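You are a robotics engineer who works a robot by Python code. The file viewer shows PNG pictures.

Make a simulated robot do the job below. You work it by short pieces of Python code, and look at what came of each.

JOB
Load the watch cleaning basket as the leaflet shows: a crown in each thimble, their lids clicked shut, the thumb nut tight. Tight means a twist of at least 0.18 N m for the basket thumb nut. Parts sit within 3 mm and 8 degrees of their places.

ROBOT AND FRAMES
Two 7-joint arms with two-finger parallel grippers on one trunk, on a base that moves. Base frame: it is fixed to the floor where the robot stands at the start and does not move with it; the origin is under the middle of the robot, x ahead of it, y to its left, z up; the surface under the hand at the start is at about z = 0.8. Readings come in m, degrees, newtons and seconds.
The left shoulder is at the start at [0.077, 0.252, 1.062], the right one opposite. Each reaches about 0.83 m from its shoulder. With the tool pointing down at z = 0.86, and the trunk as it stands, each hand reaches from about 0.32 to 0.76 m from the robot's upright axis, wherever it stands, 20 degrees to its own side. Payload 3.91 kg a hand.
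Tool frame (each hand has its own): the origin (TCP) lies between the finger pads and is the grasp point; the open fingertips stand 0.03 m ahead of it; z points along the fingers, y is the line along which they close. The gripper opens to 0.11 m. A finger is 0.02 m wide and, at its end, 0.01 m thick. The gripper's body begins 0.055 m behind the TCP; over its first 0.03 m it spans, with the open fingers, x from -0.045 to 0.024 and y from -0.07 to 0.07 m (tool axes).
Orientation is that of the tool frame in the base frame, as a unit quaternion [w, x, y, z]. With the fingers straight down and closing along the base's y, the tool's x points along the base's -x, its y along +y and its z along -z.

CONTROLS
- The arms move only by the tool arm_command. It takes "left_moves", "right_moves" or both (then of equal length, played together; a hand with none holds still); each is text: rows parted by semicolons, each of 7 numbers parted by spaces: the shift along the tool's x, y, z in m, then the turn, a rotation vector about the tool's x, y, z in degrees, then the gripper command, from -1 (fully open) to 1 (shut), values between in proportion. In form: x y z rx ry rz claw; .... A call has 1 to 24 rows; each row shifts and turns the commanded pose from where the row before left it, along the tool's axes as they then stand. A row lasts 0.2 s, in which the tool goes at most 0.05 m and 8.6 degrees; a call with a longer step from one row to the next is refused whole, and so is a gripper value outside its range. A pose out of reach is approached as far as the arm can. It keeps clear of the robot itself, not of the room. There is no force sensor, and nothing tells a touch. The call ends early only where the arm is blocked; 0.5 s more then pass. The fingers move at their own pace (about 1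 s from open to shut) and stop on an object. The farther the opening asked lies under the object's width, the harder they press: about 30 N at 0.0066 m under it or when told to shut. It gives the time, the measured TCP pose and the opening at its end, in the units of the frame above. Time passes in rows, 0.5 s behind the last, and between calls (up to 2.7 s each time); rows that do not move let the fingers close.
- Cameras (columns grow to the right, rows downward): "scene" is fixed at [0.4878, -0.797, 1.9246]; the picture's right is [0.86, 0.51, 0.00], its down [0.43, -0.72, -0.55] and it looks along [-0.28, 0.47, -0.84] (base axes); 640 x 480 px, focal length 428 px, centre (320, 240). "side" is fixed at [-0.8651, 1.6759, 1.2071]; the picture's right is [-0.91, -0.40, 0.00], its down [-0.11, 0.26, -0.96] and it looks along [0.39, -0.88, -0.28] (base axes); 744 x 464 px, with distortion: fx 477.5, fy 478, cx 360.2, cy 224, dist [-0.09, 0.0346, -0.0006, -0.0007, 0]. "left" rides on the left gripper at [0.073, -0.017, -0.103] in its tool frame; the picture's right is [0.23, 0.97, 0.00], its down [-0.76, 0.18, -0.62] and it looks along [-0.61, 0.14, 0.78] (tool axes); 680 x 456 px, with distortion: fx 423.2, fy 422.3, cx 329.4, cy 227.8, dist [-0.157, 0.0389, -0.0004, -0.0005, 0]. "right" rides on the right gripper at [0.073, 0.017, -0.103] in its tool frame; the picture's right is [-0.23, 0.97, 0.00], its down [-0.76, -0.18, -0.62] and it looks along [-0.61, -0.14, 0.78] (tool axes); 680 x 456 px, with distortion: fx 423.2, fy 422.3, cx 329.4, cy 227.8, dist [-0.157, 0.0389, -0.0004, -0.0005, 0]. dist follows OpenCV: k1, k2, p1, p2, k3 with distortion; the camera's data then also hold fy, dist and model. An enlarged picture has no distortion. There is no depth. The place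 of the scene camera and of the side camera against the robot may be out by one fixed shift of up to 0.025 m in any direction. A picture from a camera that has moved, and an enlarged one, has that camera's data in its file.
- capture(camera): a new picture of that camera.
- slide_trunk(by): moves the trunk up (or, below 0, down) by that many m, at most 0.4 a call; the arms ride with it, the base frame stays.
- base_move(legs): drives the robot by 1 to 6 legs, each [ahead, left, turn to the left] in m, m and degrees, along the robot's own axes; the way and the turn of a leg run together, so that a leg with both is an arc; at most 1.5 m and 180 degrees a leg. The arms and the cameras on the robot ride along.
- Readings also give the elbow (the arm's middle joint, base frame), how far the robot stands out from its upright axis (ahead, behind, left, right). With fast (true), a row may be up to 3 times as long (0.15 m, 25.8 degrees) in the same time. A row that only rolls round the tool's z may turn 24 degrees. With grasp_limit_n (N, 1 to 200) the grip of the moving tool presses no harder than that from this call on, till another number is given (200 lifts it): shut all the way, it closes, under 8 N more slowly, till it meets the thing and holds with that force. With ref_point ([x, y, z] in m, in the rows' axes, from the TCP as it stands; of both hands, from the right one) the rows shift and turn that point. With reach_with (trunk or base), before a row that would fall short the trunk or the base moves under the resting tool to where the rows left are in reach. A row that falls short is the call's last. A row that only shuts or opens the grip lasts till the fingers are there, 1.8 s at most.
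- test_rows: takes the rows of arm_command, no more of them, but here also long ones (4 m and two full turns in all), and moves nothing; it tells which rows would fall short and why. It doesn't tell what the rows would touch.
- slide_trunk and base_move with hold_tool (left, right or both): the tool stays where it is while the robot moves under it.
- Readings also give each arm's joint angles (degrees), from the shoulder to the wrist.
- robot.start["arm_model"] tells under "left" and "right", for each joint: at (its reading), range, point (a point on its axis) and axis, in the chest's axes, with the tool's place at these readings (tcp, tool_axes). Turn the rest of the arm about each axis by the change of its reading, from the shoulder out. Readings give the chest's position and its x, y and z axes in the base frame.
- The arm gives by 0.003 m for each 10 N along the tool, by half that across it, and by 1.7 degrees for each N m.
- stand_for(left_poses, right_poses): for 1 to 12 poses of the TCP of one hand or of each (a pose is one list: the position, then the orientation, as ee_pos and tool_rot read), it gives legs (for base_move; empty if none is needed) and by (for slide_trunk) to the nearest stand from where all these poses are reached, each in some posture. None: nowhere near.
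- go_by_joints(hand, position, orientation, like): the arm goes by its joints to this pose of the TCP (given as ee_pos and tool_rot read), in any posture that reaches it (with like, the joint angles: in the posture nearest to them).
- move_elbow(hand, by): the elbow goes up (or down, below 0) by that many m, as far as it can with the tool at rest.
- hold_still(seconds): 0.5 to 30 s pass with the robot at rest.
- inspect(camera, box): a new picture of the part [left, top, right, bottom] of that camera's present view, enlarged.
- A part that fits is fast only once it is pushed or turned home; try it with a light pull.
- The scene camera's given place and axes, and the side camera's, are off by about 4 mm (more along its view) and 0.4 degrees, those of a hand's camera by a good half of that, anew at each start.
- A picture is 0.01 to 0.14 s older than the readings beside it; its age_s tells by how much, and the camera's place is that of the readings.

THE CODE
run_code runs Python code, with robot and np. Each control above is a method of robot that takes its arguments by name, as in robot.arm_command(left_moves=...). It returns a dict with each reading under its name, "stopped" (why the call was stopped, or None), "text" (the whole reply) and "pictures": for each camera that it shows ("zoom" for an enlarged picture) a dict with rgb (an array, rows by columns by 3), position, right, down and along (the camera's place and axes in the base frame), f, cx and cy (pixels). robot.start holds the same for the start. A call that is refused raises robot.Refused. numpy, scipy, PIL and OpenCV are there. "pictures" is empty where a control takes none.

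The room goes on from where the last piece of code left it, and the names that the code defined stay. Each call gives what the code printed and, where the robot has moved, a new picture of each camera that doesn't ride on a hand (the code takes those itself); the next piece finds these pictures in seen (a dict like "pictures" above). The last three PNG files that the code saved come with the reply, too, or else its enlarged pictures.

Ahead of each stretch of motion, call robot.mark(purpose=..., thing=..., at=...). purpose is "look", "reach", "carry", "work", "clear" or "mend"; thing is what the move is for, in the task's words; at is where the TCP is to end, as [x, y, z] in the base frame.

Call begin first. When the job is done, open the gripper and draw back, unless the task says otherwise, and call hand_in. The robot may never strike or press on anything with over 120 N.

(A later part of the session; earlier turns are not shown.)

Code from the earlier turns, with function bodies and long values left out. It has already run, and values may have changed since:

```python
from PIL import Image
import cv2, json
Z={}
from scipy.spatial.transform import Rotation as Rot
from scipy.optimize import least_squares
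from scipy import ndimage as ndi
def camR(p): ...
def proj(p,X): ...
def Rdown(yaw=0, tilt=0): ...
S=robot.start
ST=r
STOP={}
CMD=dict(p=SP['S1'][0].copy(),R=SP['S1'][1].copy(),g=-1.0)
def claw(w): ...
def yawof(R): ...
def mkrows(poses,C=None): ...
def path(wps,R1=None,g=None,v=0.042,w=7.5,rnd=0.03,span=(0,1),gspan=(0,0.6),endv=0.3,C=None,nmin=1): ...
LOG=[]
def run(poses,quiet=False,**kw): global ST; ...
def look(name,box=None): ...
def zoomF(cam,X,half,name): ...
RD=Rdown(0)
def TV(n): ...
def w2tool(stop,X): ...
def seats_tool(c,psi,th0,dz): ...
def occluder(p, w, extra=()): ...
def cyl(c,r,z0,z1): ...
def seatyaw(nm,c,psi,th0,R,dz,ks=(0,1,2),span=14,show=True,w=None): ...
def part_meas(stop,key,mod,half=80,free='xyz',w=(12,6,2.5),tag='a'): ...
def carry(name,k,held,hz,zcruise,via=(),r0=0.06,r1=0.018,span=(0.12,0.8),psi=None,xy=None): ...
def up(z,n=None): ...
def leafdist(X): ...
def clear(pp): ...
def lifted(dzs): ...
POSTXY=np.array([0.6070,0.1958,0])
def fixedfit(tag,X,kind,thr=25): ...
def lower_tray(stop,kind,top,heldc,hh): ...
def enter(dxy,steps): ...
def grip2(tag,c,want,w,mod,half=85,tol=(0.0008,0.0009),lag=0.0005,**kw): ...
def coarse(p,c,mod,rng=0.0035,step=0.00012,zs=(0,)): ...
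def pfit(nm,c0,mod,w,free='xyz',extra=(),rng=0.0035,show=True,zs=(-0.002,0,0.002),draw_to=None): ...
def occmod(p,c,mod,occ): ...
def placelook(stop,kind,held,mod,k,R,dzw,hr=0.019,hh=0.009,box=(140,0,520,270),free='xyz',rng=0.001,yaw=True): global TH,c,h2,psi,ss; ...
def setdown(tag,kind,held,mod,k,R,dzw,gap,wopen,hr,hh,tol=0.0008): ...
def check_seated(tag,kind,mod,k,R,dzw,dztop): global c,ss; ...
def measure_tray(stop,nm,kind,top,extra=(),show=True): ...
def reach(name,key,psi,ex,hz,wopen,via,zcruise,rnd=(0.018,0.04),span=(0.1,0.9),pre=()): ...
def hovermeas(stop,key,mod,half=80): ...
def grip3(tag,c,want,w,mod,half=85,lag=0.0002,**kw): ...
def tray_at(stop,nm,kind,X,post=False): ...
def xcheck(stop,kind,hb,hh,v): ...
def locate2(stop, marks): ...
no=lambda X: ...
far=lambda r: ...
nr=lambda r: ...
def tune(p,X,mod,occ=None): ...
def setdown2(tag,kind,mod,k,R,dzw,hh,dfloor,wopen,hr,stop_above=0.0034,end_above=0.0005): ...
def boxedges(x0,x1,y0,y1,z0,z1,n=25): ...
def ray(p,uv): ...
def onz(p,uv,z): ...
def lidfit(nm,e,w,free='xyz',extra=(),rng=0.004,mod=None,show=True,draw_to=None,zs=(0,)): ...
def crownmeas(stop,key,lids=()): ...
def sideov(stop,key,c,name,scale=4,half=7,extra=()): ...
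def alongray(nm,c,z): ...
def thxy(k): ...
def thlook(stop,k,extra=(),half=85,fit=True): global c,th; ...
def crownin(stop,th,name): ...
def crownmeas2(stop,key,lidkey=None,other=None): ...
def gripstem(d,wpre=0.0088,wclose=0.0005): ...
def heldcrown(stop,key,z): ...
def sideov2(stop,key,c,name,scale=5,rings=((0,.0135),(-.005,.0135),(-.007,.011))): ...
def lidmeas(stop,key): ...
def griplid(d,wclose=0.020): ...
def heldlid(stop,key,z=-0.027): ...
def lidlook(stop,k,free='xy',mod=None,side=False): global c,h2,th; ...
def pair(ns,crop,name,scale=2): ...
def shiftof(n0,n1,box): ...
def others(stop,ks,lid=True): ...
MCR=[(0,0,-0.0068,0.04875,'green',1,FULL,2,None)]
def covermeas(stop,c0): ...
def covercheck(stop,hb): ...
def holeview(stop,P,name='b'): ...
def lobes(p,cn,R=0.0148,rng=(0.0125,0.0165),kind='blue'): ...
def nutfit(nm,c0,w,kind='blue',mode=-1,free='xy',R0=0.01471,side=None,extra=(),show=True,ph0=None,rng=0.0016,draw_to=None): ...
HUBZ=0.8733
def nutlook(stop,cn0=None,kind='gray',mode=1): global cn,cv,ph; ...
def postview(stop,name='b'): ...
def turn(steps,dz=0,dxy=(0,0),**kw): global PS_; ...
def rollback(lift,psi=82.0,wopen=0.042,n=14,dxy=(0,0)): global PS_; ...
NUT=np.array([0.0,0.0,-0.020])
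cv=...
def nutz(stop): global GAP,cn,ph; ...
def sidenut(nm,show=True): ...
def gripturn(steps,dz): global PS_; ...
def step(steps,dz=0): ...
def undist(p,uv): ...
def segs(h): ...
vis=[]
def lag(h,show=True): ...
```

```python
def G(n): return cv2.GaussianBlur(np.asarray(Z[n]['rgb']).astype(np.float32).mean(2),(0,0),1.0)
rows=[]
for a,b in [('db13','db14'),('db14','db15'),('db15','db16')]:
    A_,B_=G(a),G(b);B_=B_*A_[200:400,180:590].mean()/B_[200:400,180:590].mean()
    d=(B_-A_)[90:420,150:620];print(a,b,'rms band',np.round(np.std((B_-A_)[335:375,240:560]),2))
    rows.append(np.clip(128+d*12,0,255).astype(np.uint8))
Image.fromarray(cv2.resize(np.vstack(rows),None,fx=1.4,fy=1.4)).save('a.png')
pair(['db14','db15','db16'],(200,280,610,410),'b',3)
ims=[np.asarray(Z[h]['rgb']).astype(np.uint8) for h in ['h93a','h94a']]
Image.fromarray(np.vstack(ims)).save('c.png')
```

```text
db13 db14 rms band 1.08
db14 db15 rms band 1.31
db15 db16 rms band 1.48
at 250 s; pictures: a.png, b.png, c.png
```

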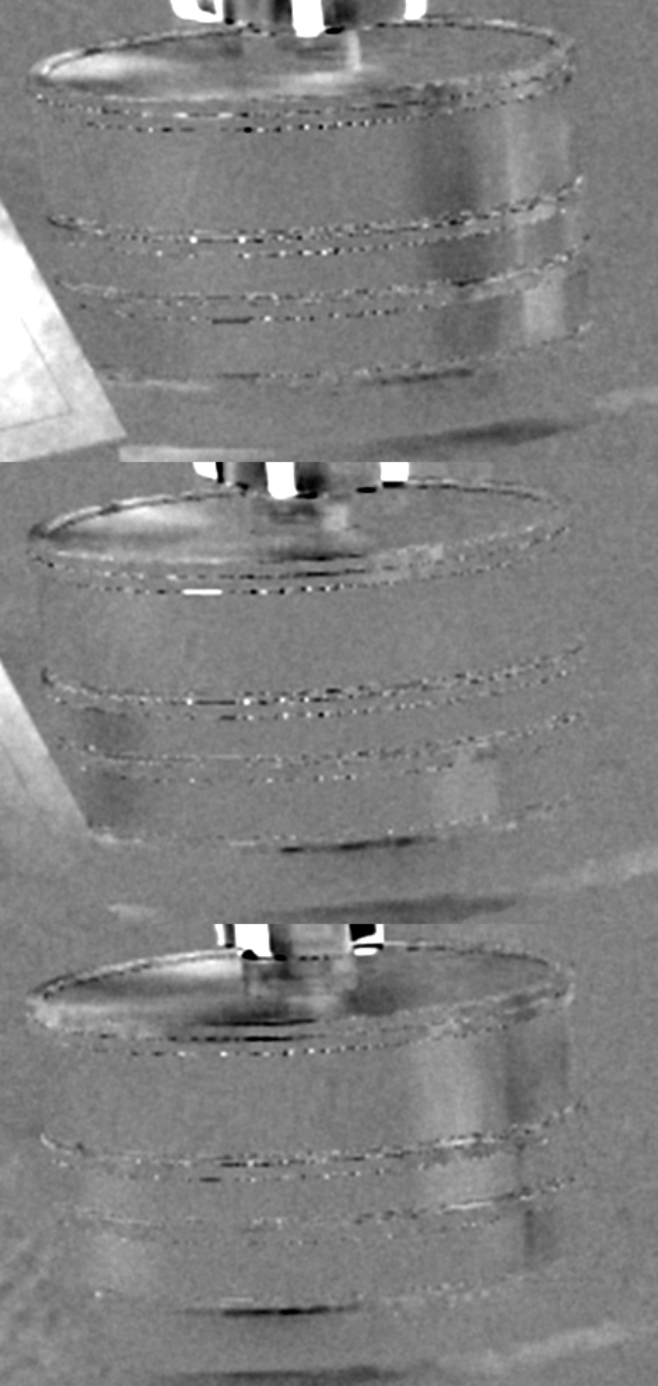

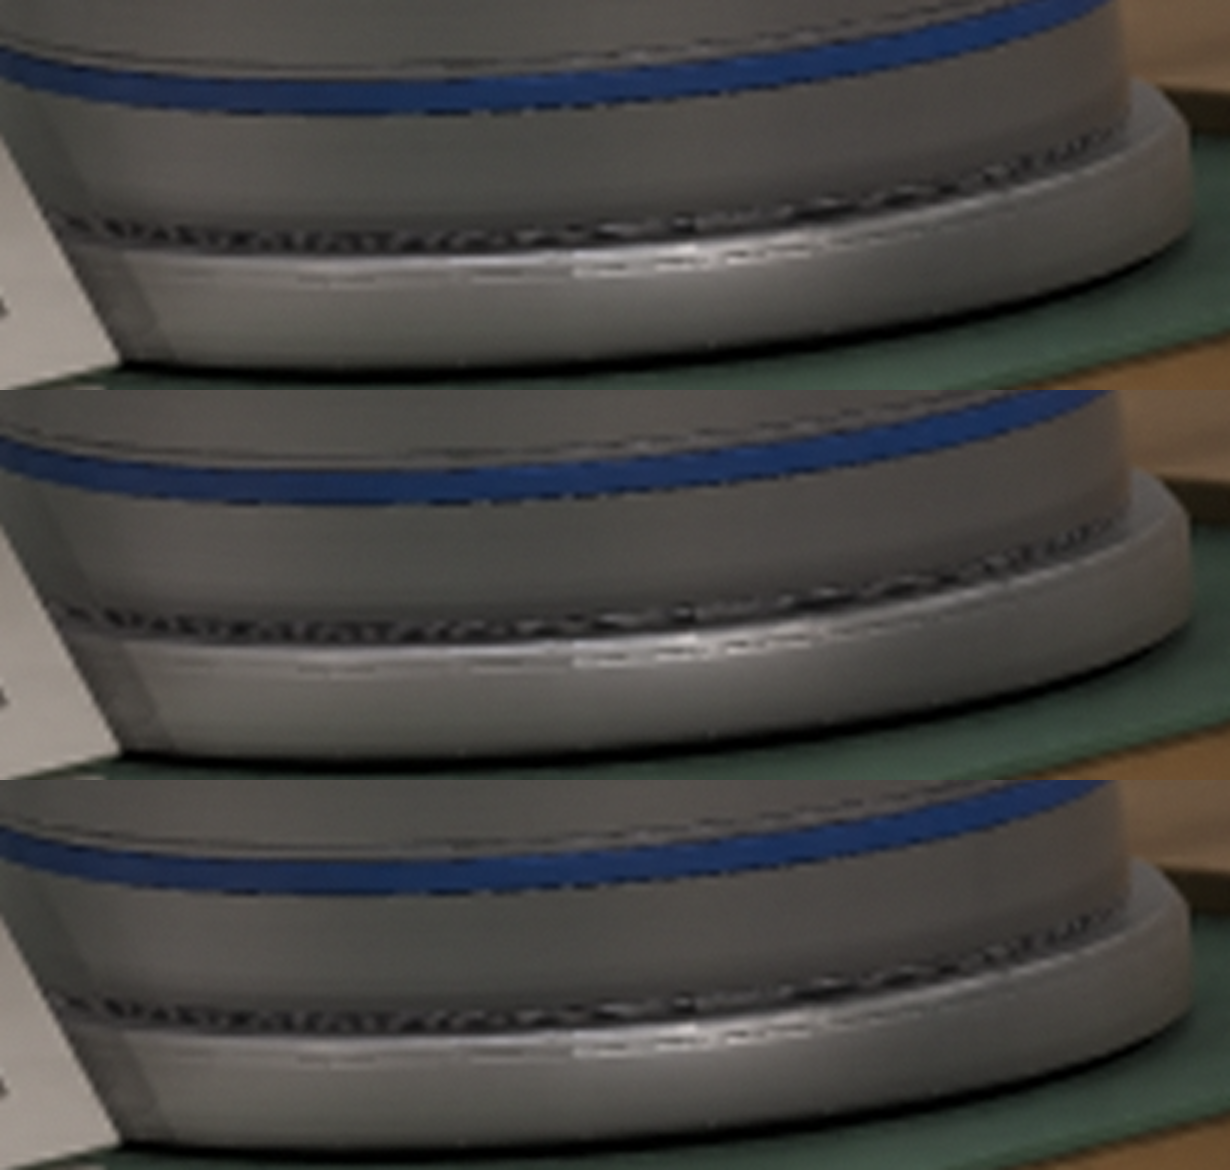

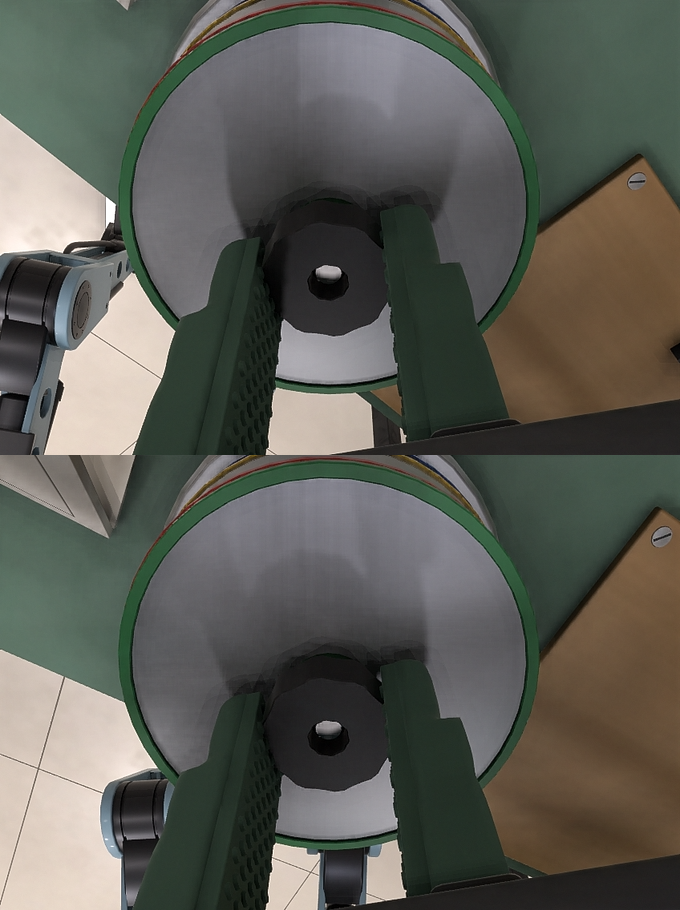

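```python
def rimy(n,col):
    im=np.asarray(Z[n]['rgb']).astype(float);r,g,b=im[...,0],im[...,1],im[...,2];s=im.sum(2)+30
    F={'g':(g-(r+b)/2)/s,'r':(r-(g+b)/2)/s,'y':((r+g)/2-b)/s,'b':(b-(r+g)/2)/s}[col]
    y0,y1={'g':(152,178),'r':(163,190),'y':(248,280),'b':(295,325)}[col]
    P=np.clip(F[y0:y1,260:400]-0.05,0,None);return (P*np.arange(y0,y1)[:,None]).sum()/P.sum()
for n in ['db10','db11','db12','db13','db14','db15','db16']:
    print(n,[round((rimy(n,c)-rimy('db10',c))*0.325,3) for c in 'gryb'])
def covphase(h):
    t=h.lower();p=TV(t+'a');im=np.asarray(p['rgb']).astype(float);F=(im[...,1]-(im[...,0]+im[...,2])/2)/(im.sum(2)+30);Gy=im.mean(2)
    c=pfit(t+'a',w2tool(h,POSTXY+[0,0,HUBZ]),MCR,0.027,'xyz',[cyl(NUT,.0152,NUT[2]-.0105,NUT[2])],rng=0.004)[:3]-[0,0,.0068]
    a=np.arange(-100,100,0.25);rs=np.arange(0.0478,0.0497,0.00002)
    V=np.array([ndi.map_coordinates(Gy,proj(p,np.c_[c[0]+r*np.cos(np.radians(a)),c[1]+r*np.sin(np.radians(a)),np.full(len(a),c[2])])[:,::-1].T,order=3) for r in rs])
    g=-np.gradient(ndi.gaussian_filter1d(V,3,axis=0),axis=0);w=np.clip(g-0.5*g.max(0),0,None);r=(w*rs[:,None]).sum(0)/w.sum(0)
    r=r-ndi.gaussian_filter1d(r,30)
    aw=np.radians(a+yawof(STOP[h]['cmd']['R']))
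    best=sorted([(abs(np.mean(r*np.exp(-1j*k*aw))),k) for k in range(16,100)])[::-1]
    k=best[0][1];return [(k_,round(m*2e3,3),round(float(np.degrees(np.angle(np.mean(r*np.exp(1j*k_*aw))))/k_),2)) for m,k_ in best[:3]],r,aw
import io,contextlib
RR={}
for h in ['H86','H87','H89','H90','H91','H92','H93','H94']:
    with contextlib.redirect_stdout(io.StringIO()): o,r,aw=covphase(h)
    RR[h]=(r,aw);print(h,o)
```

```text
db10 [np.float64(0.0), np.float64(0.0), np.float64(0.0), np.float64(0.0)]
db11 [np.float64(0.01), np.float64(0.005), np.float64(0.002), np.float64(0.005)]
db12 [np.float64(-0.0), np.float64(-0.002), np.float64(-0.001), np.float64(-0.004)]
db13 [np.float64(0.052), np.float64(0.033), np.float64(0.013), np.float64(0.013)]
db14 [np.float64(0.087), np.float64(0.076), np.float64(0.032), np.float64(0.028)]
db15 [np.float64(0.104), np.float64(0.073), np.float64(0.054), np.float64(0.04)]
db16 [np.float64(0.119), np.float64(0.072), np.float64(0.069), np.float64(0.045)]
code196:13: RuntimeWarning: invalid value encountered in divide
  g=-np.gradient(ndi.gaussian_filter1d(V,3,axis=0),axis=0);w=np.clip(g-0.5*g.max(0),0,None);r=(w*rs[:,None]).sum(0)/w.sum(0)
H86 [(99, np.float64(nan), nan), (98, np.float64(nan), nan), (97, np.float64(nan), nan)]
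H87 [(99, np.float64(nan), nan), (98, np.float64(nan), nan), (97, np.float64(nan), nan)]
H89 [(99, np.float64(nan), nan), (98, np.float64(nan), nan), (97, np.float64(nan), nan)]
H90 [(99, np.float64(nan), nan), (98, np.float64(nan), nan), (97, np.float64(nan), nan)]
H91 [(99, np.float64(nan), nan), (98, np.float64(nan), nan), (97, np.float64(nan), nan)]
H92 [(22, np.float64(0.072), 4.94), (66, np.float64(0.067), 1.48), (65, np.float64(0.065), -2.43)]
H93 [(99, np.float64(nan), nan), (98, np.float64(nan), nan), (97, np.float64(nan), nan)]
H94 [(99, np.float64(nan), nan), (98, np.float64(nan), nan), (97, np.float64(nan), nan)]
at 250 s; pictures: none, as the robot has not moved
```

```python
step([12]);lag('H95')
print([round((rimy('db17',c)-rimy('db10',c))*0.325,3) for c in 'gryb'])
pair(['db15','db16','db17'],(200,280,610,410),'b',3)
```

```text
t 250.4 rows 1 cmd [608.4 193.8 900.5] yaw -151.7 err [-1.3  2.9  6.4] [-0.08 -0.14  1.25] w 0.0272 q [120.4, 29.2, -82.3, 102.3, -90.1, 97.1, 72.0] elb [0.6397, -0.1101, 1.0574] stop None
H95 picpose-cmd [-1.6  1.6  3.8] [-0.1  -0.21  1.2 ]
   nut [  0.57  -0.1  -19.61  14.8 ] lobe phase -2.25 n 114 med 0.061 mm
   rig [ -0.43   0.05 -32.41] tilt/yaw [0. 0. 0.] n 101 med 0.25
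   hub-nut [ -1.     0.15 -12.8 ]  gap -0.40  off [-1.76  1.79  5.23]
dh95 hole y 187.00 hubfoot y 266.82  mm/px 0.306  hole above hub foot 24.73
H95 yaw -151.7 true-cmd tilt [-0.16 -0.11] yaw lag 1.40 +- 0.03 n 16
[np.float64(0.117), np.float64(0.089), np.float64(0.073), np.float64(0.038)]
at 250 s; pictures: scene, side, db17.png, c.png, b.png
```

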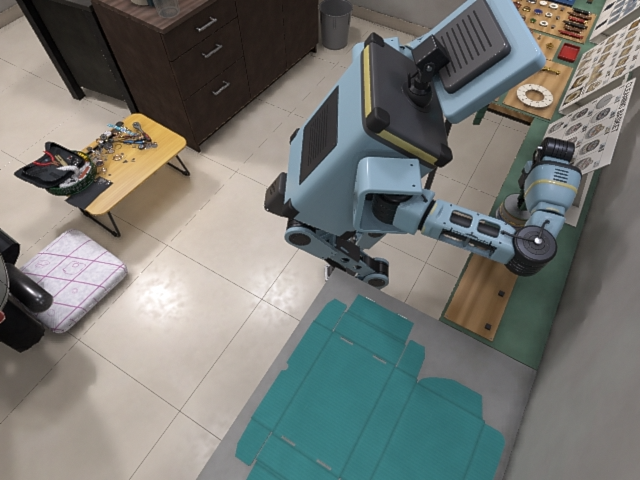

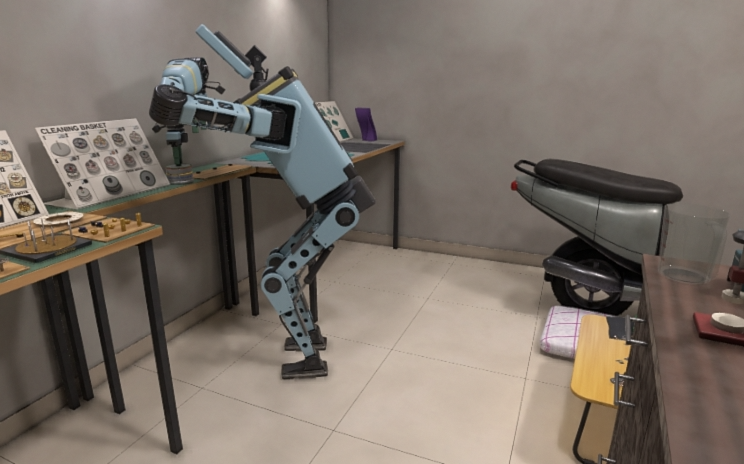

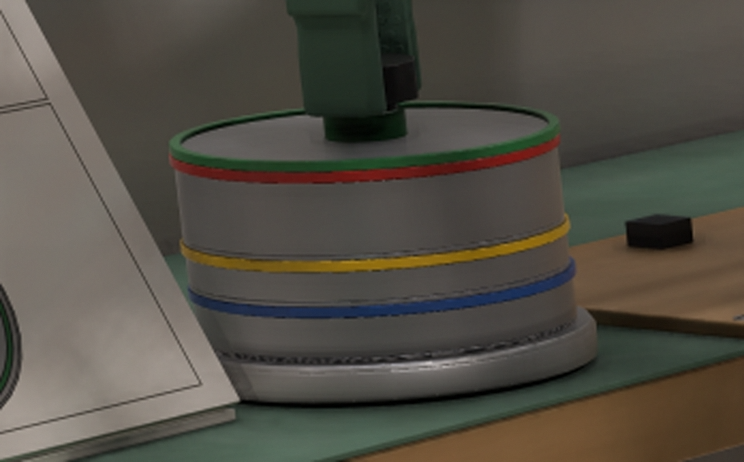

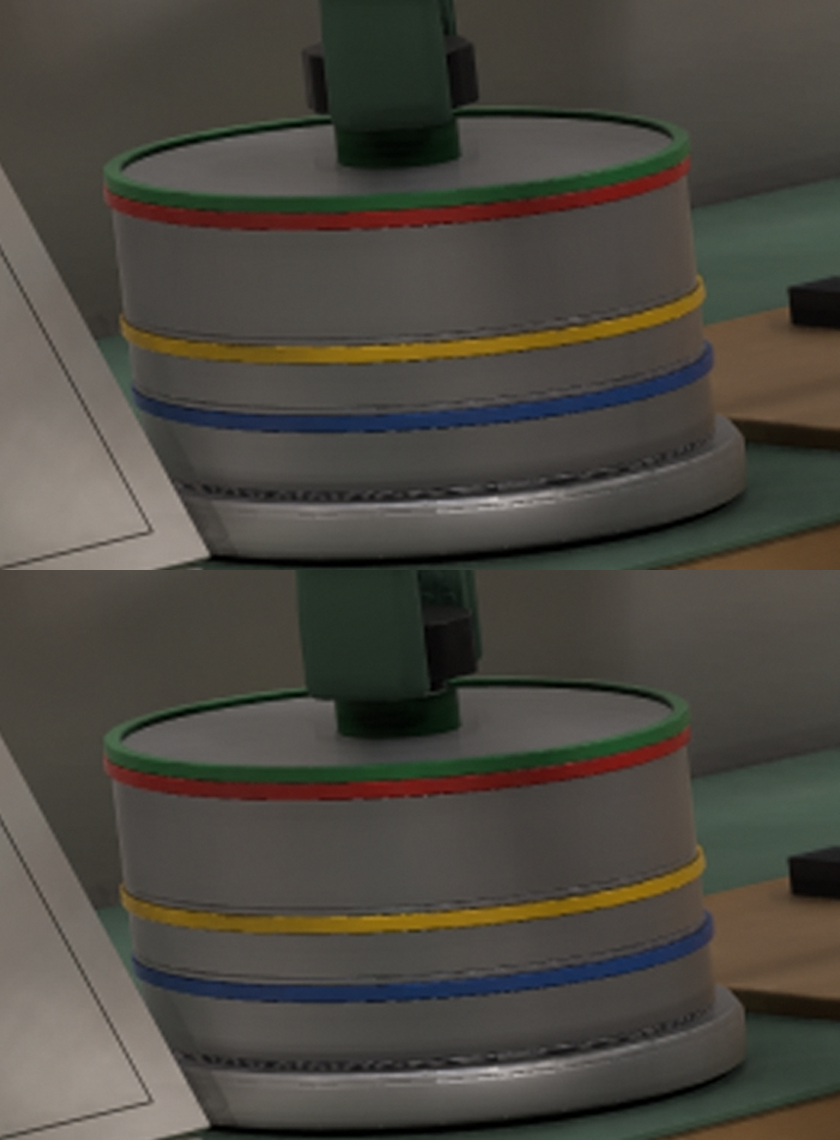

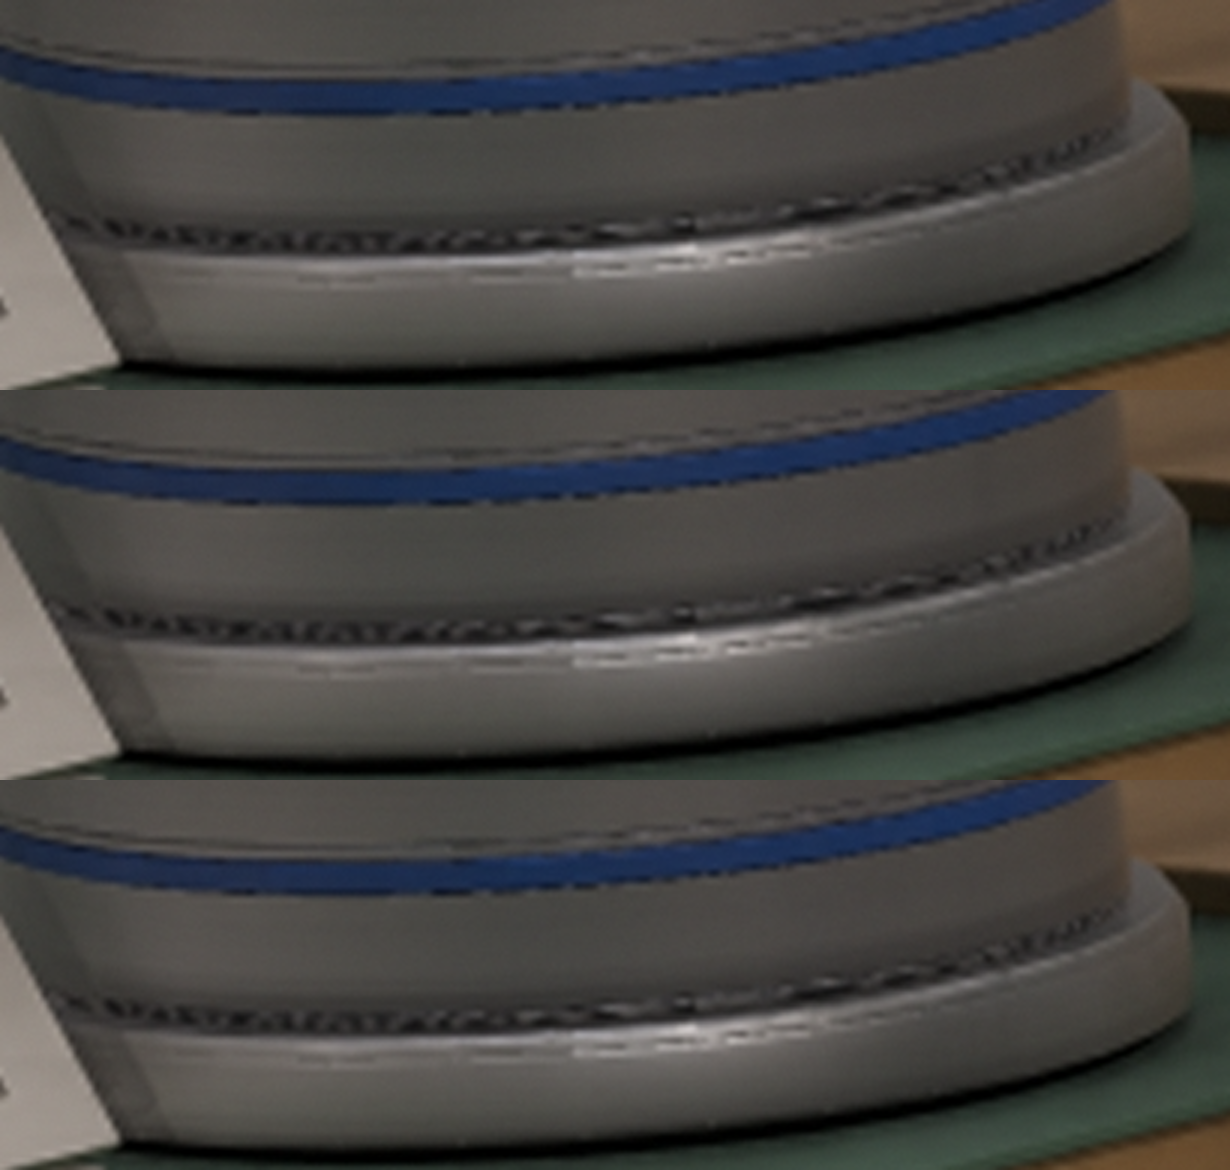

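```python
sp=np.array(S['pictures']['side']['position'])
L_=[(k,round(Z[k]['f'])) for k in Z if 'position' in Z[k] and np.linalg.norm(np.array(Z[k]['position'])-sp)<0.06]
print(L_)
for c,s in LOG[-75:]:
    print(s['time_s'],np.round(c['p']*1000,1),'dz %.1f'%((s['right_ee_pos'][2]-c['p'][2])*1000),s['right_width'])
print({k:round(STOP[k]['cmd']['p'][2]*1000,1) for k in STOP if k.startswith('H') and k[1:].isdigit() and 45<int(k[1:])<76 and 'cmd' in STOP[k]})
```

```text
[('d1', 3134), ('d2', 6755), ('d3', 6905), ('d4', 6905), ('d5', 5729), ('d6', 6905), ('d7', 2018), ('d8', 3582), ('g3', 2345), ('dh1', 6858), ('dp', 6905), ('dh2', 6905), ('dh3', 6905), ('dh4', 6905), ('dh5', 6905), ('dr1', 6905), ('dr2', 3403), ('dr3', 6905), ('dh13', 6905), ('db', 6905), ('dh14', 6905), ('dh15', 6905), ('dh16', 6905), ('dd', 6905), ('dh26', 6905), ('dh27', 6905), ('dh28', 6905), ('dh29', 6905), ('dl', 6905), ('dh38', 6905), ('dz', 6905), ('dh65', 6905), ('dh66', 6905), ('dh67', 6905), ('dh68', 6905), ('dr17', 6905), ('dh71', 6905), ('dh72', 6905), ('dh73', 6905), ('db0', 6905), ('dh74', 6905), ('db1', 6905), ('dh75', 6905), ('db2', 6905), ('dh76', 6905), ('db3', 6905), ('dh77', 6905), ('dh79', 6905), ('db4', 6905), ('dh80', 6905), ('db5', 6905), ('dh81', 6905), ('dh82', 6905), ('db6', 6905), ('dh83', 6905), ('db7', 6905), ('dh84', 6905), ('dh85', 6905), ('db8', 6905), ('dh86', 6905), ('db9', 6905), ('dh87', 6905), ('db10', 6905), ('dh88', 6905), ('dh89', 6905), ('db11', 6905), ('dh90', 6905), ('db12', 6905), ('dh91', 6905), ('db13', 6905), ('dh92', 6905), ('db14', 6905), ('dh93', 6905), ('db15', 6905), ('dh94', 6905), ('db16', 6905), ('dh95', 6905), ('db17', 6905)]
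127.4 [632.9 203.6 878.9] dz 0.9 0.0301
129.8 [577.6  39.8 851. ] dz -3.9 0.0162
131.1 [577.7  39.9 842.8] dz -1.3 0.0025
131.9 [577.7  39.9 854.8] dz -0.4 0.0025
134.1 [636.8 204.3 897.7] dz 1.9 0.0025
135.0 [638.  205.2 886.8] dz 0.3 0.0025
135.6 [638.  205.2 886.8] dz 0.3 0.0117
138.3 [576.3 -75.2 850.4] dz -0.4 0.0154
139.6 [577.3 -73.3 840.3] dz 0.3 0.0025
142.2 [606.9 165.8 897.8] dz 0.9 0.0025
143.0 [607.6 168.  887. ] dz 0.2 0.0025
143.5 [607.6 168.  887. ] dz 0.2 0.0108
147.0 [ 580.1 -187.2  849.8] dz -2.4 0.0153
148.6 [ 579.6 -188.   841.6] dz -1.7 0.0029
151.8 [589.8 212.  897.8] dz 1.7 0.0028
153.1 [589.2 210.5 887.2] dz 0.2 0.0028
153.7 [589.2 210.5 887.2] dz 0.2 0.0139
156.1 [610.5  27.1 848.2] dz 0.7 0.0376
157.6 [611.1  26.2 837.5] dz -0.6 0.0252
159.8 [587.5 212.3 900. ] dz -0.7 0.0252
160.5 [588.2 213.2 893.2] dz -0.5 0.0252
161.5 [587.8 213.5 887.4] dz 1.2 0.0252
162.3 [587.8 213.5 881.4] dz 4.6 0.0252
163.2 [587.8 213.5 888.9] dz 0.0 0.0252
164.3 [588.1 212.4 887.1] dz 0.0 0.0323
167.1 [606.5 -71.2 848.2] dz 0.1 0.0384
168.5 [605.2 -70.2 838.4] dz -1.8 0.0254
171.0 [602.  169.6 899.5] dz 1.9 0.0254
171.9 [603.8 168.3 892.5] dz -2.2 0.0254
172.7 [603.1 168.  887.7] dz 0.1 0.0254
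173.5 [603.  167.4 881.3] dz 5.7 0.0254
174.5 [602.9 167.  889.1] dz 0.1 0.0254
175.6 [602.4 168.1 886.9] dz -0.1 0.0326
179.6 [ 612.2 -196.7  847.6] dz -0.3 0.0374
181.1 [ 613.4 -197.3  838.5] dz 0.2 0.0254
184.6 [632.  202.3 899. ] dz 0.9 0.0254
185.3 [632.7 202.8 892.9] dz 0.3 0.0254
186.7 [632.7 202.8 881.9] dz 4.4 0.0255
187.7 [632.8 202.6 889.2] dz -0.5 0.0254
188.5 [633.3 202.9 888. ] dz -1.8 0.0325
191.9 [ 744.7 -180.   848.7] dz -1.7 0.0325
193.4 [ 746.  -180.   834.5] dz -1.4 0.0198
196.8 [607.  194.9 922.8] dz -1.9 0.0198
197.4 [606.8 192.6 920.3] dz 0.6 0.0198
198.5 [607.5 192.7 911.3] dz -0.2 0.0198
199.6 [607.5 192.7 898.3] dz 1.3 0.0198
200.8 [607.5 192.7 901.3] dz 0.1 0.0408
203.6 [563.4 -27.1 855.1] dz -0.0 0.0408
204.7 [564.7 -28.6 839.9] dz -2.5 0.0358
205.7 [563.6 -29.7 840.5] dz -0.3 0.0271
208.2 [608.1 193.9 922.4] dz 0.0 0.027
208.8 [608.4 192.1 919. ] dz -0.8 0.027
210.0 [609.2 192.9 913. ] dz 0.9 0.027
211.6 [609.2 192.9 910. ] dz 3.6 0.027
212.9 [609.2 192.9 910. ] dz 3.4 0.027
214.6 [609.2 192.9 910. ] dz 2.2 0.027
218.4 [609.2 192.9 913. ] dz -1.2 0.0419
219.0 [608.4 193.8 912. ] dz -0.7 0.0282
221.1 [608.4 193.8 908. ] dz 0.8 0.0269
223.0 [608.4 193.8 907. ] dz 1.3 0.0269
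226.9 [608.4 193.8 909.8] dz -0.1 0.0419
229.6 [608.4 193.8 906.2] dz 2.0 0.0266
231.6 [608.4 193.8 905. ] dz 0.9 0.0266
235.4 [608.4 193.8 908.5] dz 0.1 0.0418
237.9 [608.4 193.8 904.3] dz 2.9 0.0266
239.3 [608.4 193.8 903.3] dz 3.5 0.0266
240.4 [608.4 193.8 903.3] dz 3.7 0.0266
244.3 [608.4 193.8 907.5] dz -0.4 0.042
246.4 [608.4 193.8 900.5] dz 6.2 0.027
247.1 [608.4 193.8 900.5] dz 6.0 0.027
247.7 [608.4 193.8 900.5] dz 6.8 0.027
248.4 [608.4 193.8 900.5] dz 6.7 0.027
248.9 [608.4 193.8 900.5] dz 6.7 0.027
249.7 [608.4 193.8 900.5] dz 6.6 0.027
250.4 [608.4 193.8 900.5] dz 6.4 0.0272
{'H46': np.float64(887.2), 'H47': np.float64(848.2), 'H48': np.float64(900.0), 'H49': np.float64(893.2), 'H50': np.float64(887.4), 'H51': np.float64(881.4), 'H52': np.float64(888.9), 'H53': np.float64(848.2), 'H54': np.float64(899.5), 'H55': np.float64(892.5), 'H56': np.float64(887.7), 'H57': np.float64(881.3), 'H58': np.float64(889.1), 'H59': np.float64(847.6), 'H60': np.float64(899.0), 'H61': np.float64(892.9), 'H62': np.float64(881.9), 'H63': np.float64(889.2), 'H64': np.float64(848.7), 'H65': np.float64(922.8), 'H66': np.float64(920.3), 'H67': np.float64(911.3), 'H68': np.float64(898.3), 'H69': np.float64(855.1), 'H70': np.float64(839.9), 'H71': np.float64(922.4), 'H72': np.float64(919.0), 'H73': np.float64(913.0), 'H74': np.float64(910.0), 'H75': np.float64(910.0)}
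at 250 s; pictures: none, as the robot has not moved
```

```python
robot.mark(purpose='clear',thing='thumb nut',at=[0.50,0.08,1.03])
p=CMD['p']+[0,0,0.006];g=claw(0.046)
run([(p,CMD['R'],CMD['g']),(p,CMD['R'],g)])
nutlook('H96');lag('H96')
zoomF('side',POSTXY+[0,0,0.835],17,'db18');print([round((rimy('db18',c)-rimy('db10',c))*0.325,3) for c in 'gryb'])
```

```text
t 251.0 rows 2 cmd [608.4 193.8 906.5] yaw -151.7 err [-1.1  1.4 -0.4] [-0.08 -0.14  0.3 ] w 0.0462 q [120.4, 29.2, -82.4, 102.2, -90.2, 97.0, 72.9] elb [0.6413, -0.1083, 1.0598] stop None
H96 picpose-cmd [-1.   3.5 -1.7] [-0.14 -0.13  0.39]
   nut [  0.13  -0.26 -19.61  14.8 ] lobe phase 12.52 n 206 med 0.246 mm
   rig [  0.97   0.08 -31.01] tilt/yaw [0. 0. 0.] n 90 med 0.25
   hub-nut [  0.85   0.34 -11.4 ]  gap -1.80  off [-0.54  2.49 -2.17]
H96 yaw -151.7 true-cmd tilt [-0.05 -0.01] yaw lag 0.41 +- 0.02 n 12
[np.float64(0.131), np.float64(0.089), np.float64(0.068), np.float64(0.051)]
at 251 s; pictures: scene, side, a.png, dh96.png, db18.png
```

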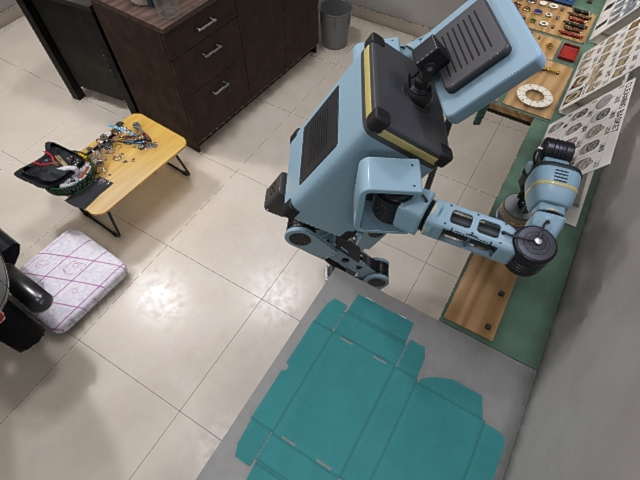

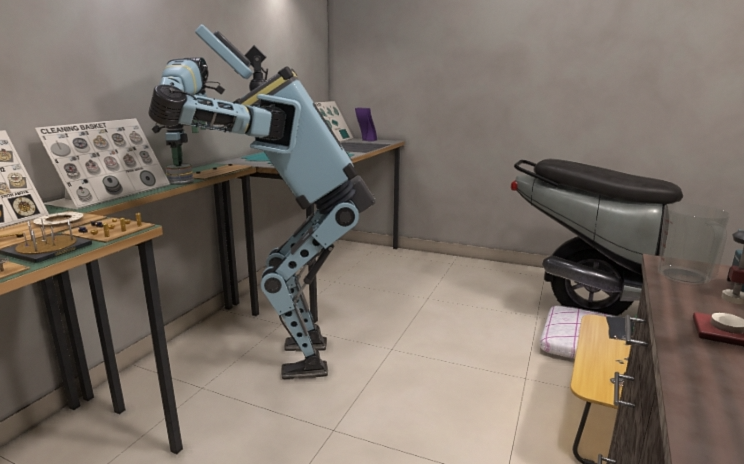

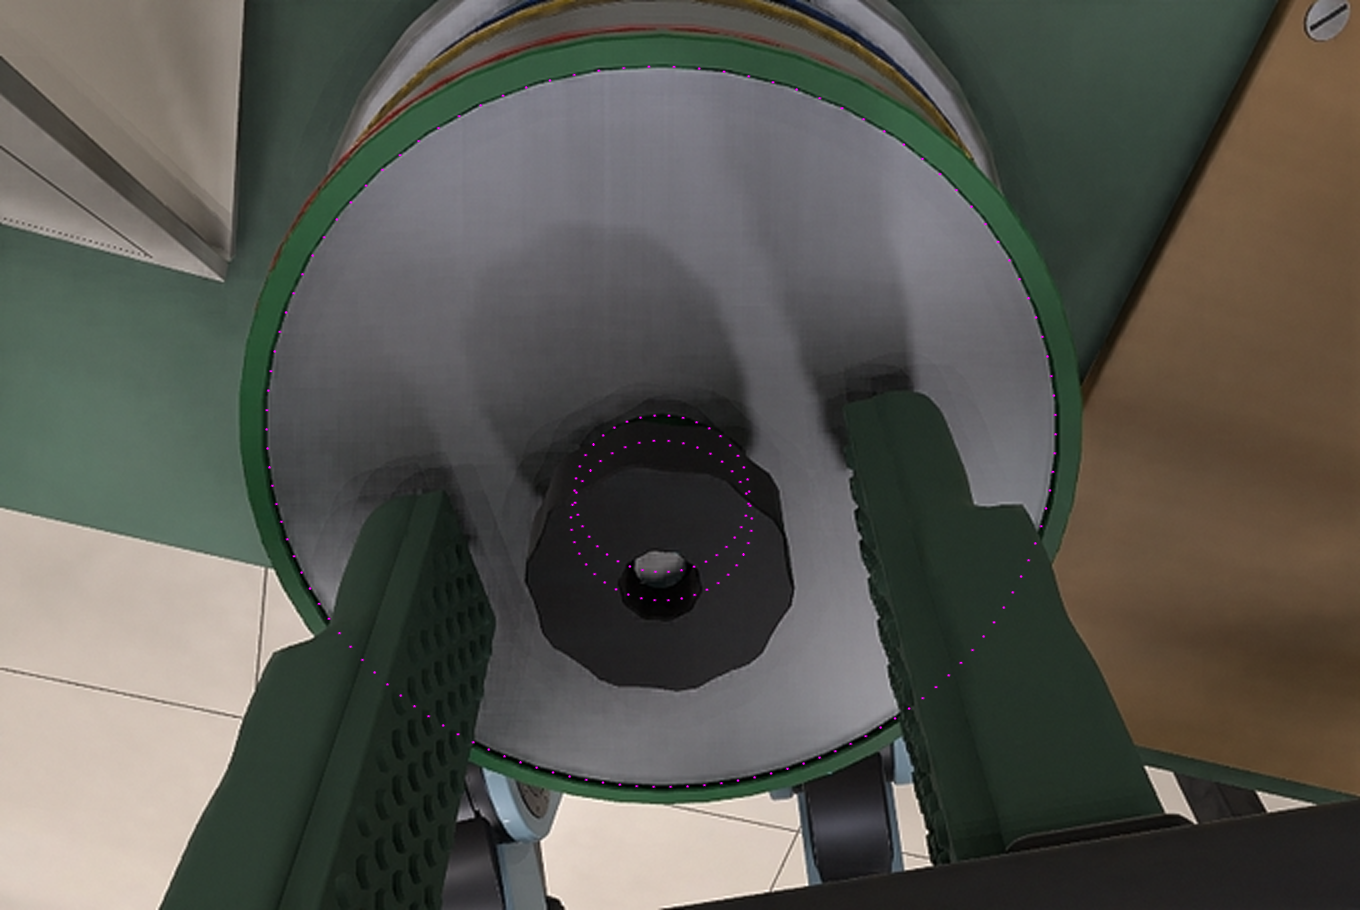

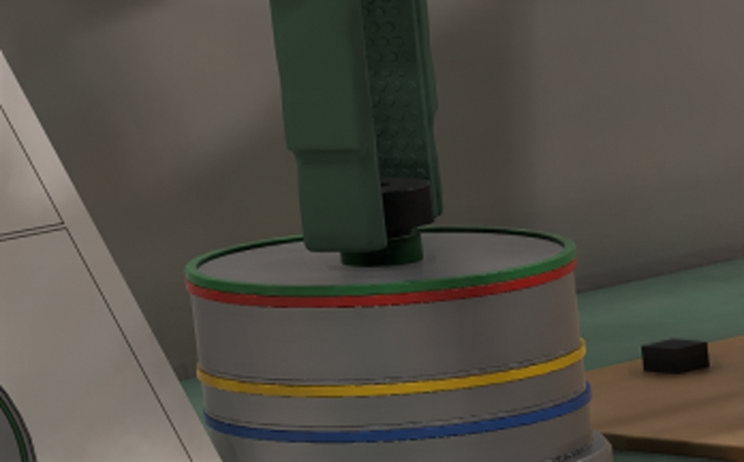

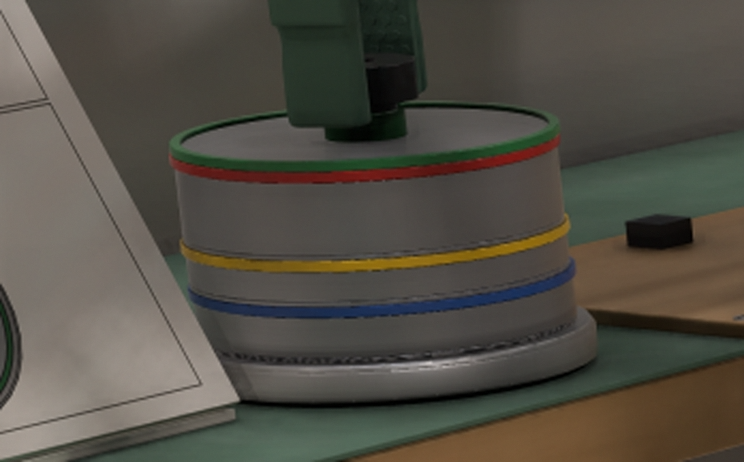

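```python
c0=cv+[0.00062,0,0.0131]
cn,ph,_=nutfit('h96b',c0,ST['right_width'],'gray',1,free='xy',R0=0.0148,side='far',rng=0.001,draw_to='b')
pp=path([np.r_[CMD['p'][:2],0.975],[0.52,0.02,1.03]],Rdown(-100),-1.0,rnd=0.04,span=(0.3,1),gspan=(0.3,0.9))
print(len(pp),clear(pp));print([np.round(p*1000) for p,_,_ in pp])
print(robot.test_rows(right_moves=mkrows(pp))['text'])
```

```text
nut [  1.78  -0.13 -17.91  14.8 ] lobe phase -1.12 n 206 med 0.082 mm
13 [24, 29, 39, 57, 79, 102, 124, 145, 165, 187, 209, 224, 231]
[array([608., 194., 914.]), array([608., 194., 929.]), array([608., 192., 951.]), array([602., 182., 972.]), array([593., 163., 984.]), array([582., 142., 991.]), array([571., 121., 998.]), array([ 561.,  100., 1005.]), array([ 550.,   79., 1011.]), array([ 539.,   58., 1018.]), array([ 530.,   39., 1024.]), array([ 523.,   26., 1028.]), array([ 520.,   20., 1030.])]
every row is in reach
at 251 s; pictures: scene, side, b.png
```

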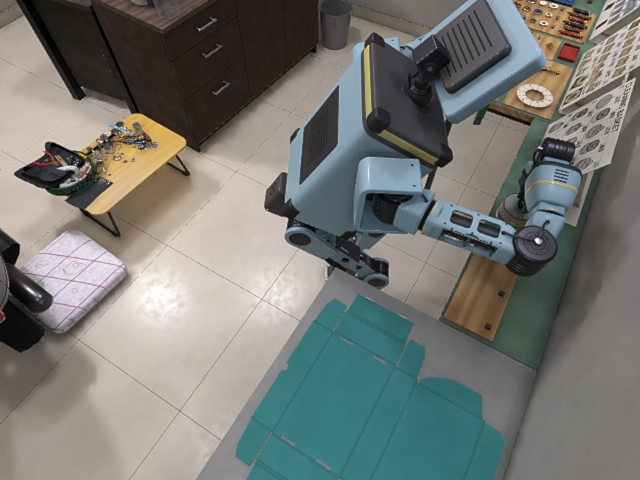

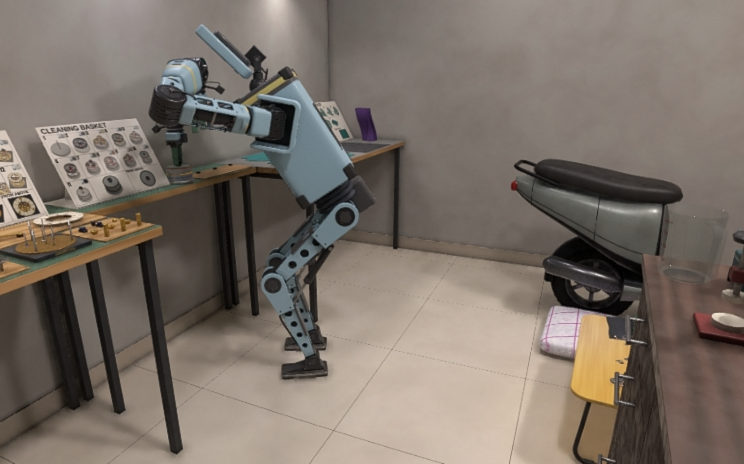

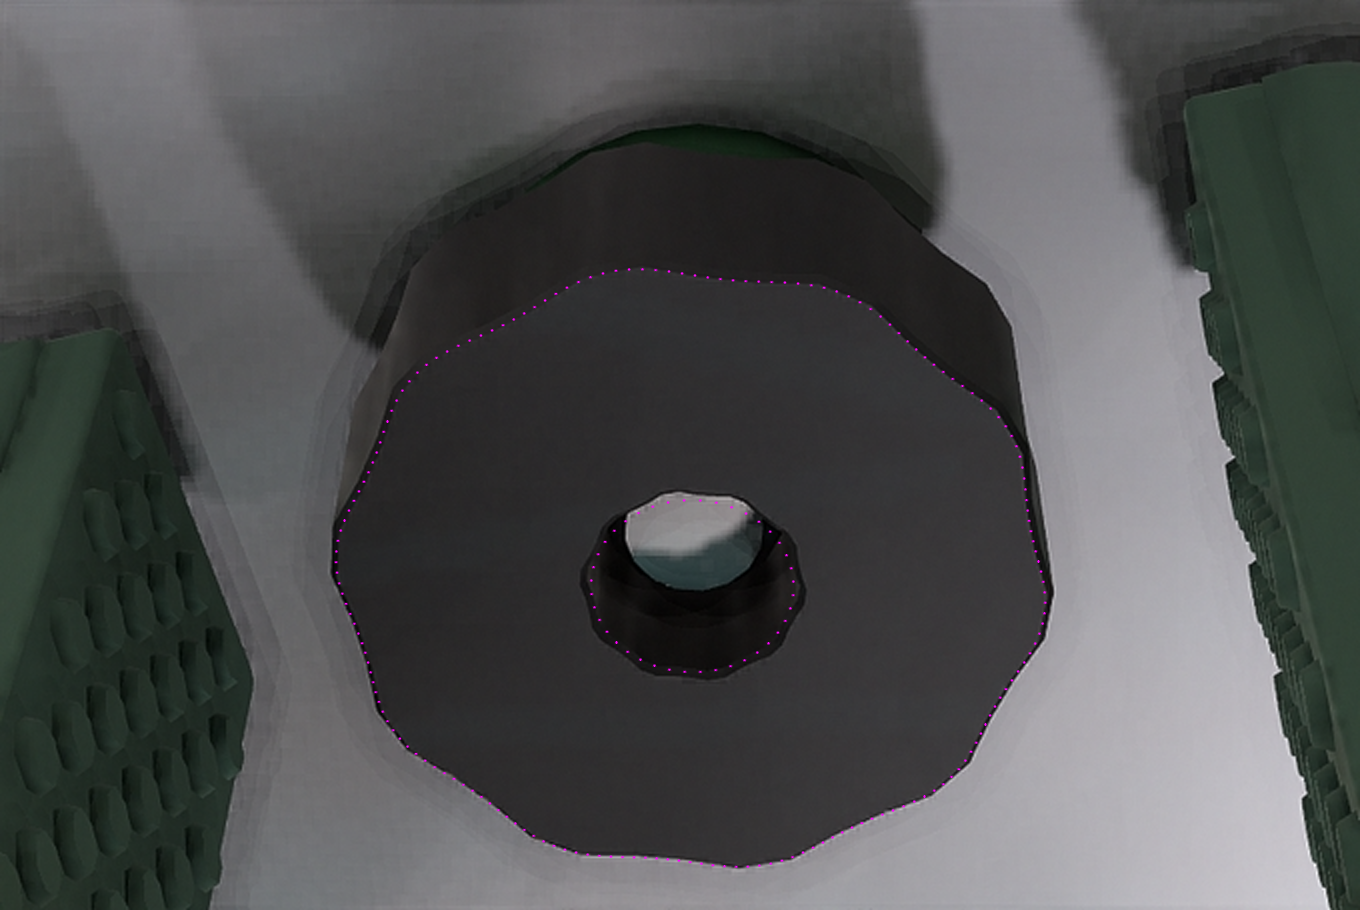

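```python
robot.mark(purpose='clear',thing='thumb nut',at=[0.55,0.02,1.01])
pp=path([np.r_[CMD['p'][:2],0.975],[0.55,0.02,1.01]],None,-1.0,rnd=0.04,gspan=(0.3,0.9))
print(len(pp),clear(pp));t=robot.test_rows(right_moves=mkrows(pp))['text'];print(t)
assert 'every row' in t
run(pp)
zoomF('side',POSTXY+[0,0,0.845],19,'dfin')
zoomF('scene',POSTXY+[0.03,-0.12,0.83],75,'sfin')
look('H97')
```

```text
9 [25, 33, 55, 88, 123, 158, 191, 213, 224]
every row is in reach
t 253.3 rows 9 cmd [ 550.   20. 1010.] yaw -151.7 err [-0.6  2.9  0.4] [0.17 0.28 0.05] w 0.1098 q [133.6, 56.5, -74.1, 130.8, -67.8, 104.4, 78.3] elb [0.6084, -0.2669, 1.1097] stop None
H97 picpose-cmd [-2.1  2.5  0.2] [0.04 0.33 0.21]
at 253 s; pictures: scene, side, dfin.png, sfin.png, H97.png
```

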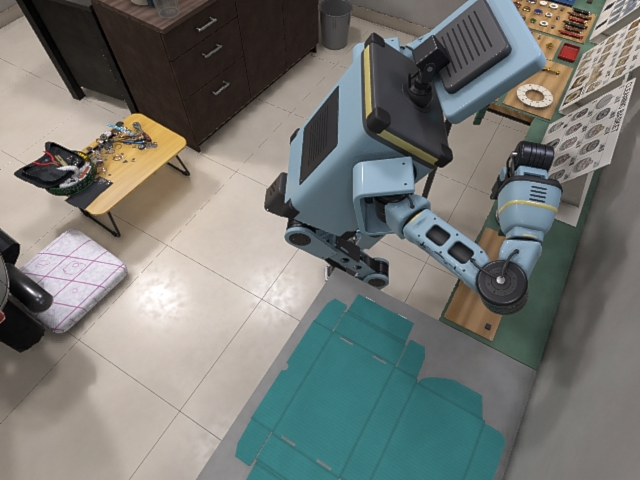

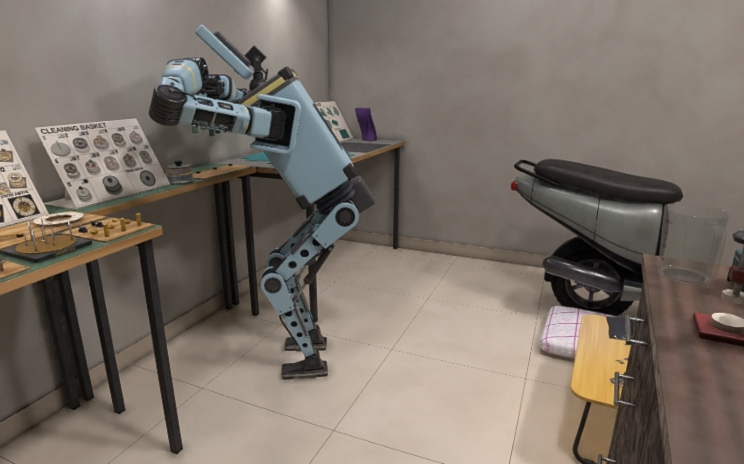

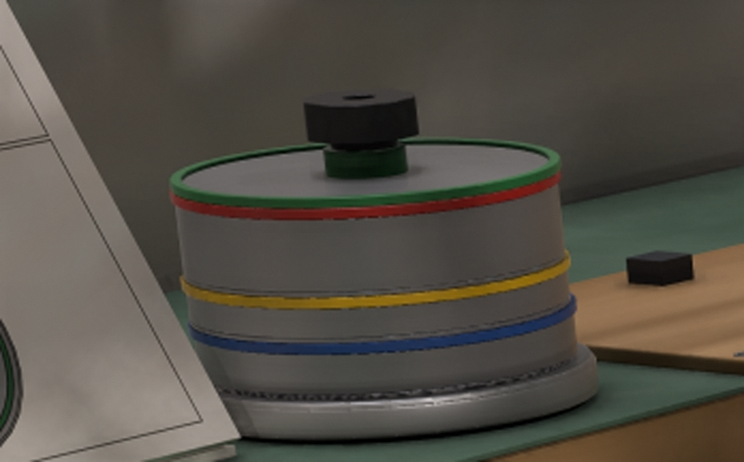

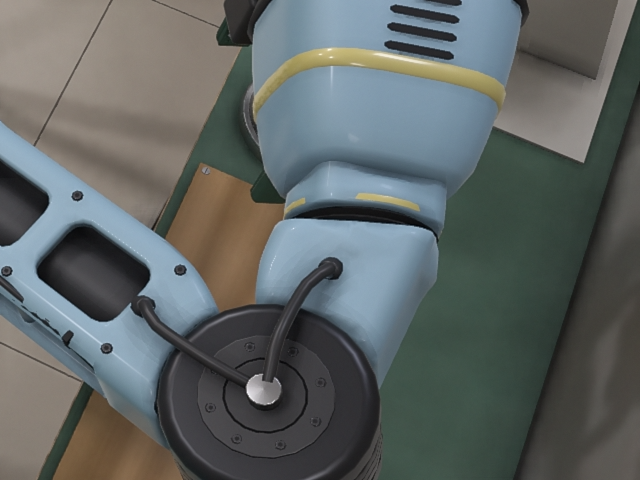

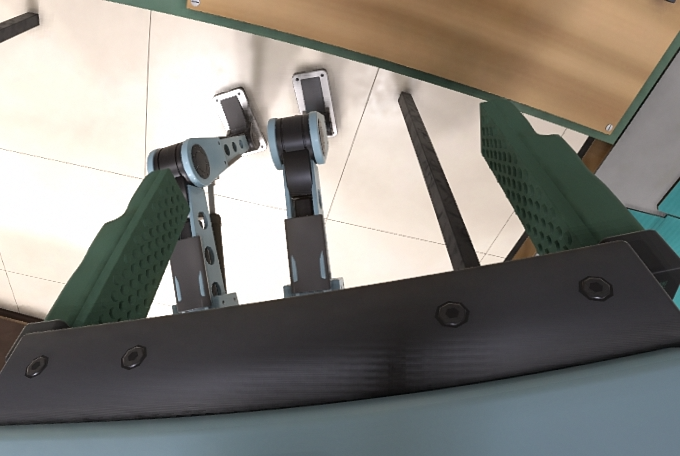

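```python
r=robot.inspect(camera='side',box=[30,110,180,215])['pictures']['zoom'];Image.fromarray(np.asarray(r['rgb']).astype(np.uint8)).save('a.png')
r=robot.inspect(camera='side',box=[155,135,290,200])['pictures']['zoom'];Image.fromarray(np.asarray(r['rgb']).astype(np.uint8)).save('b.png')
r=robot.capture(camera='left')['pictures']['left'];Image.fromarray(np.asarray(r['rgb']).astype(np.uint8)).save('c.png')
```

```text
at 253 s; pictures: a.png, b.png, c.png
```

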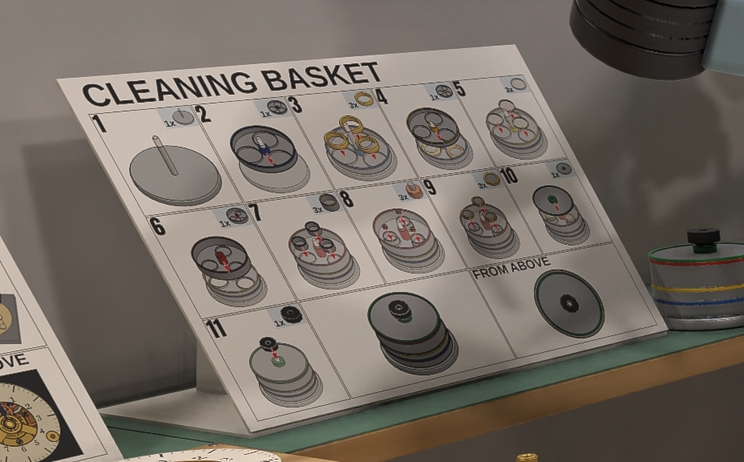

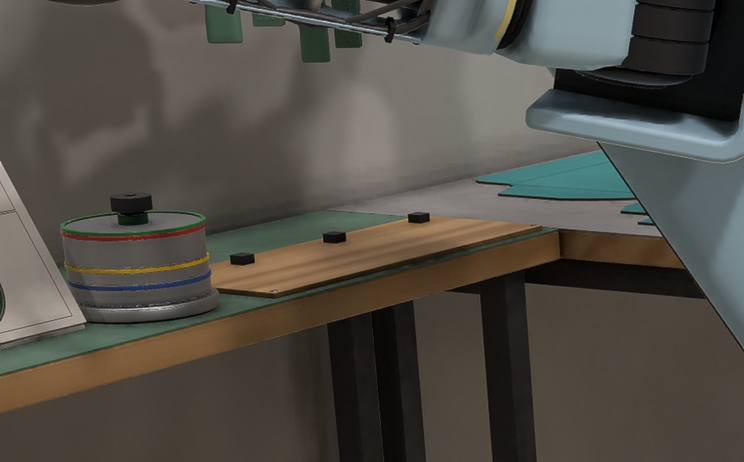

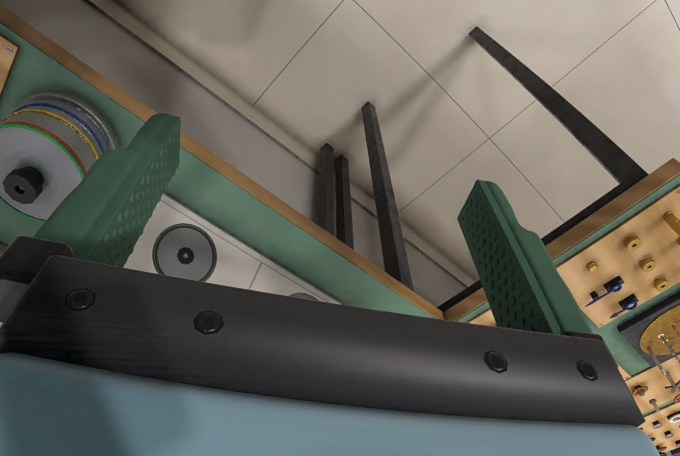

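Request:
hand_in()

```text
Handed in.
```

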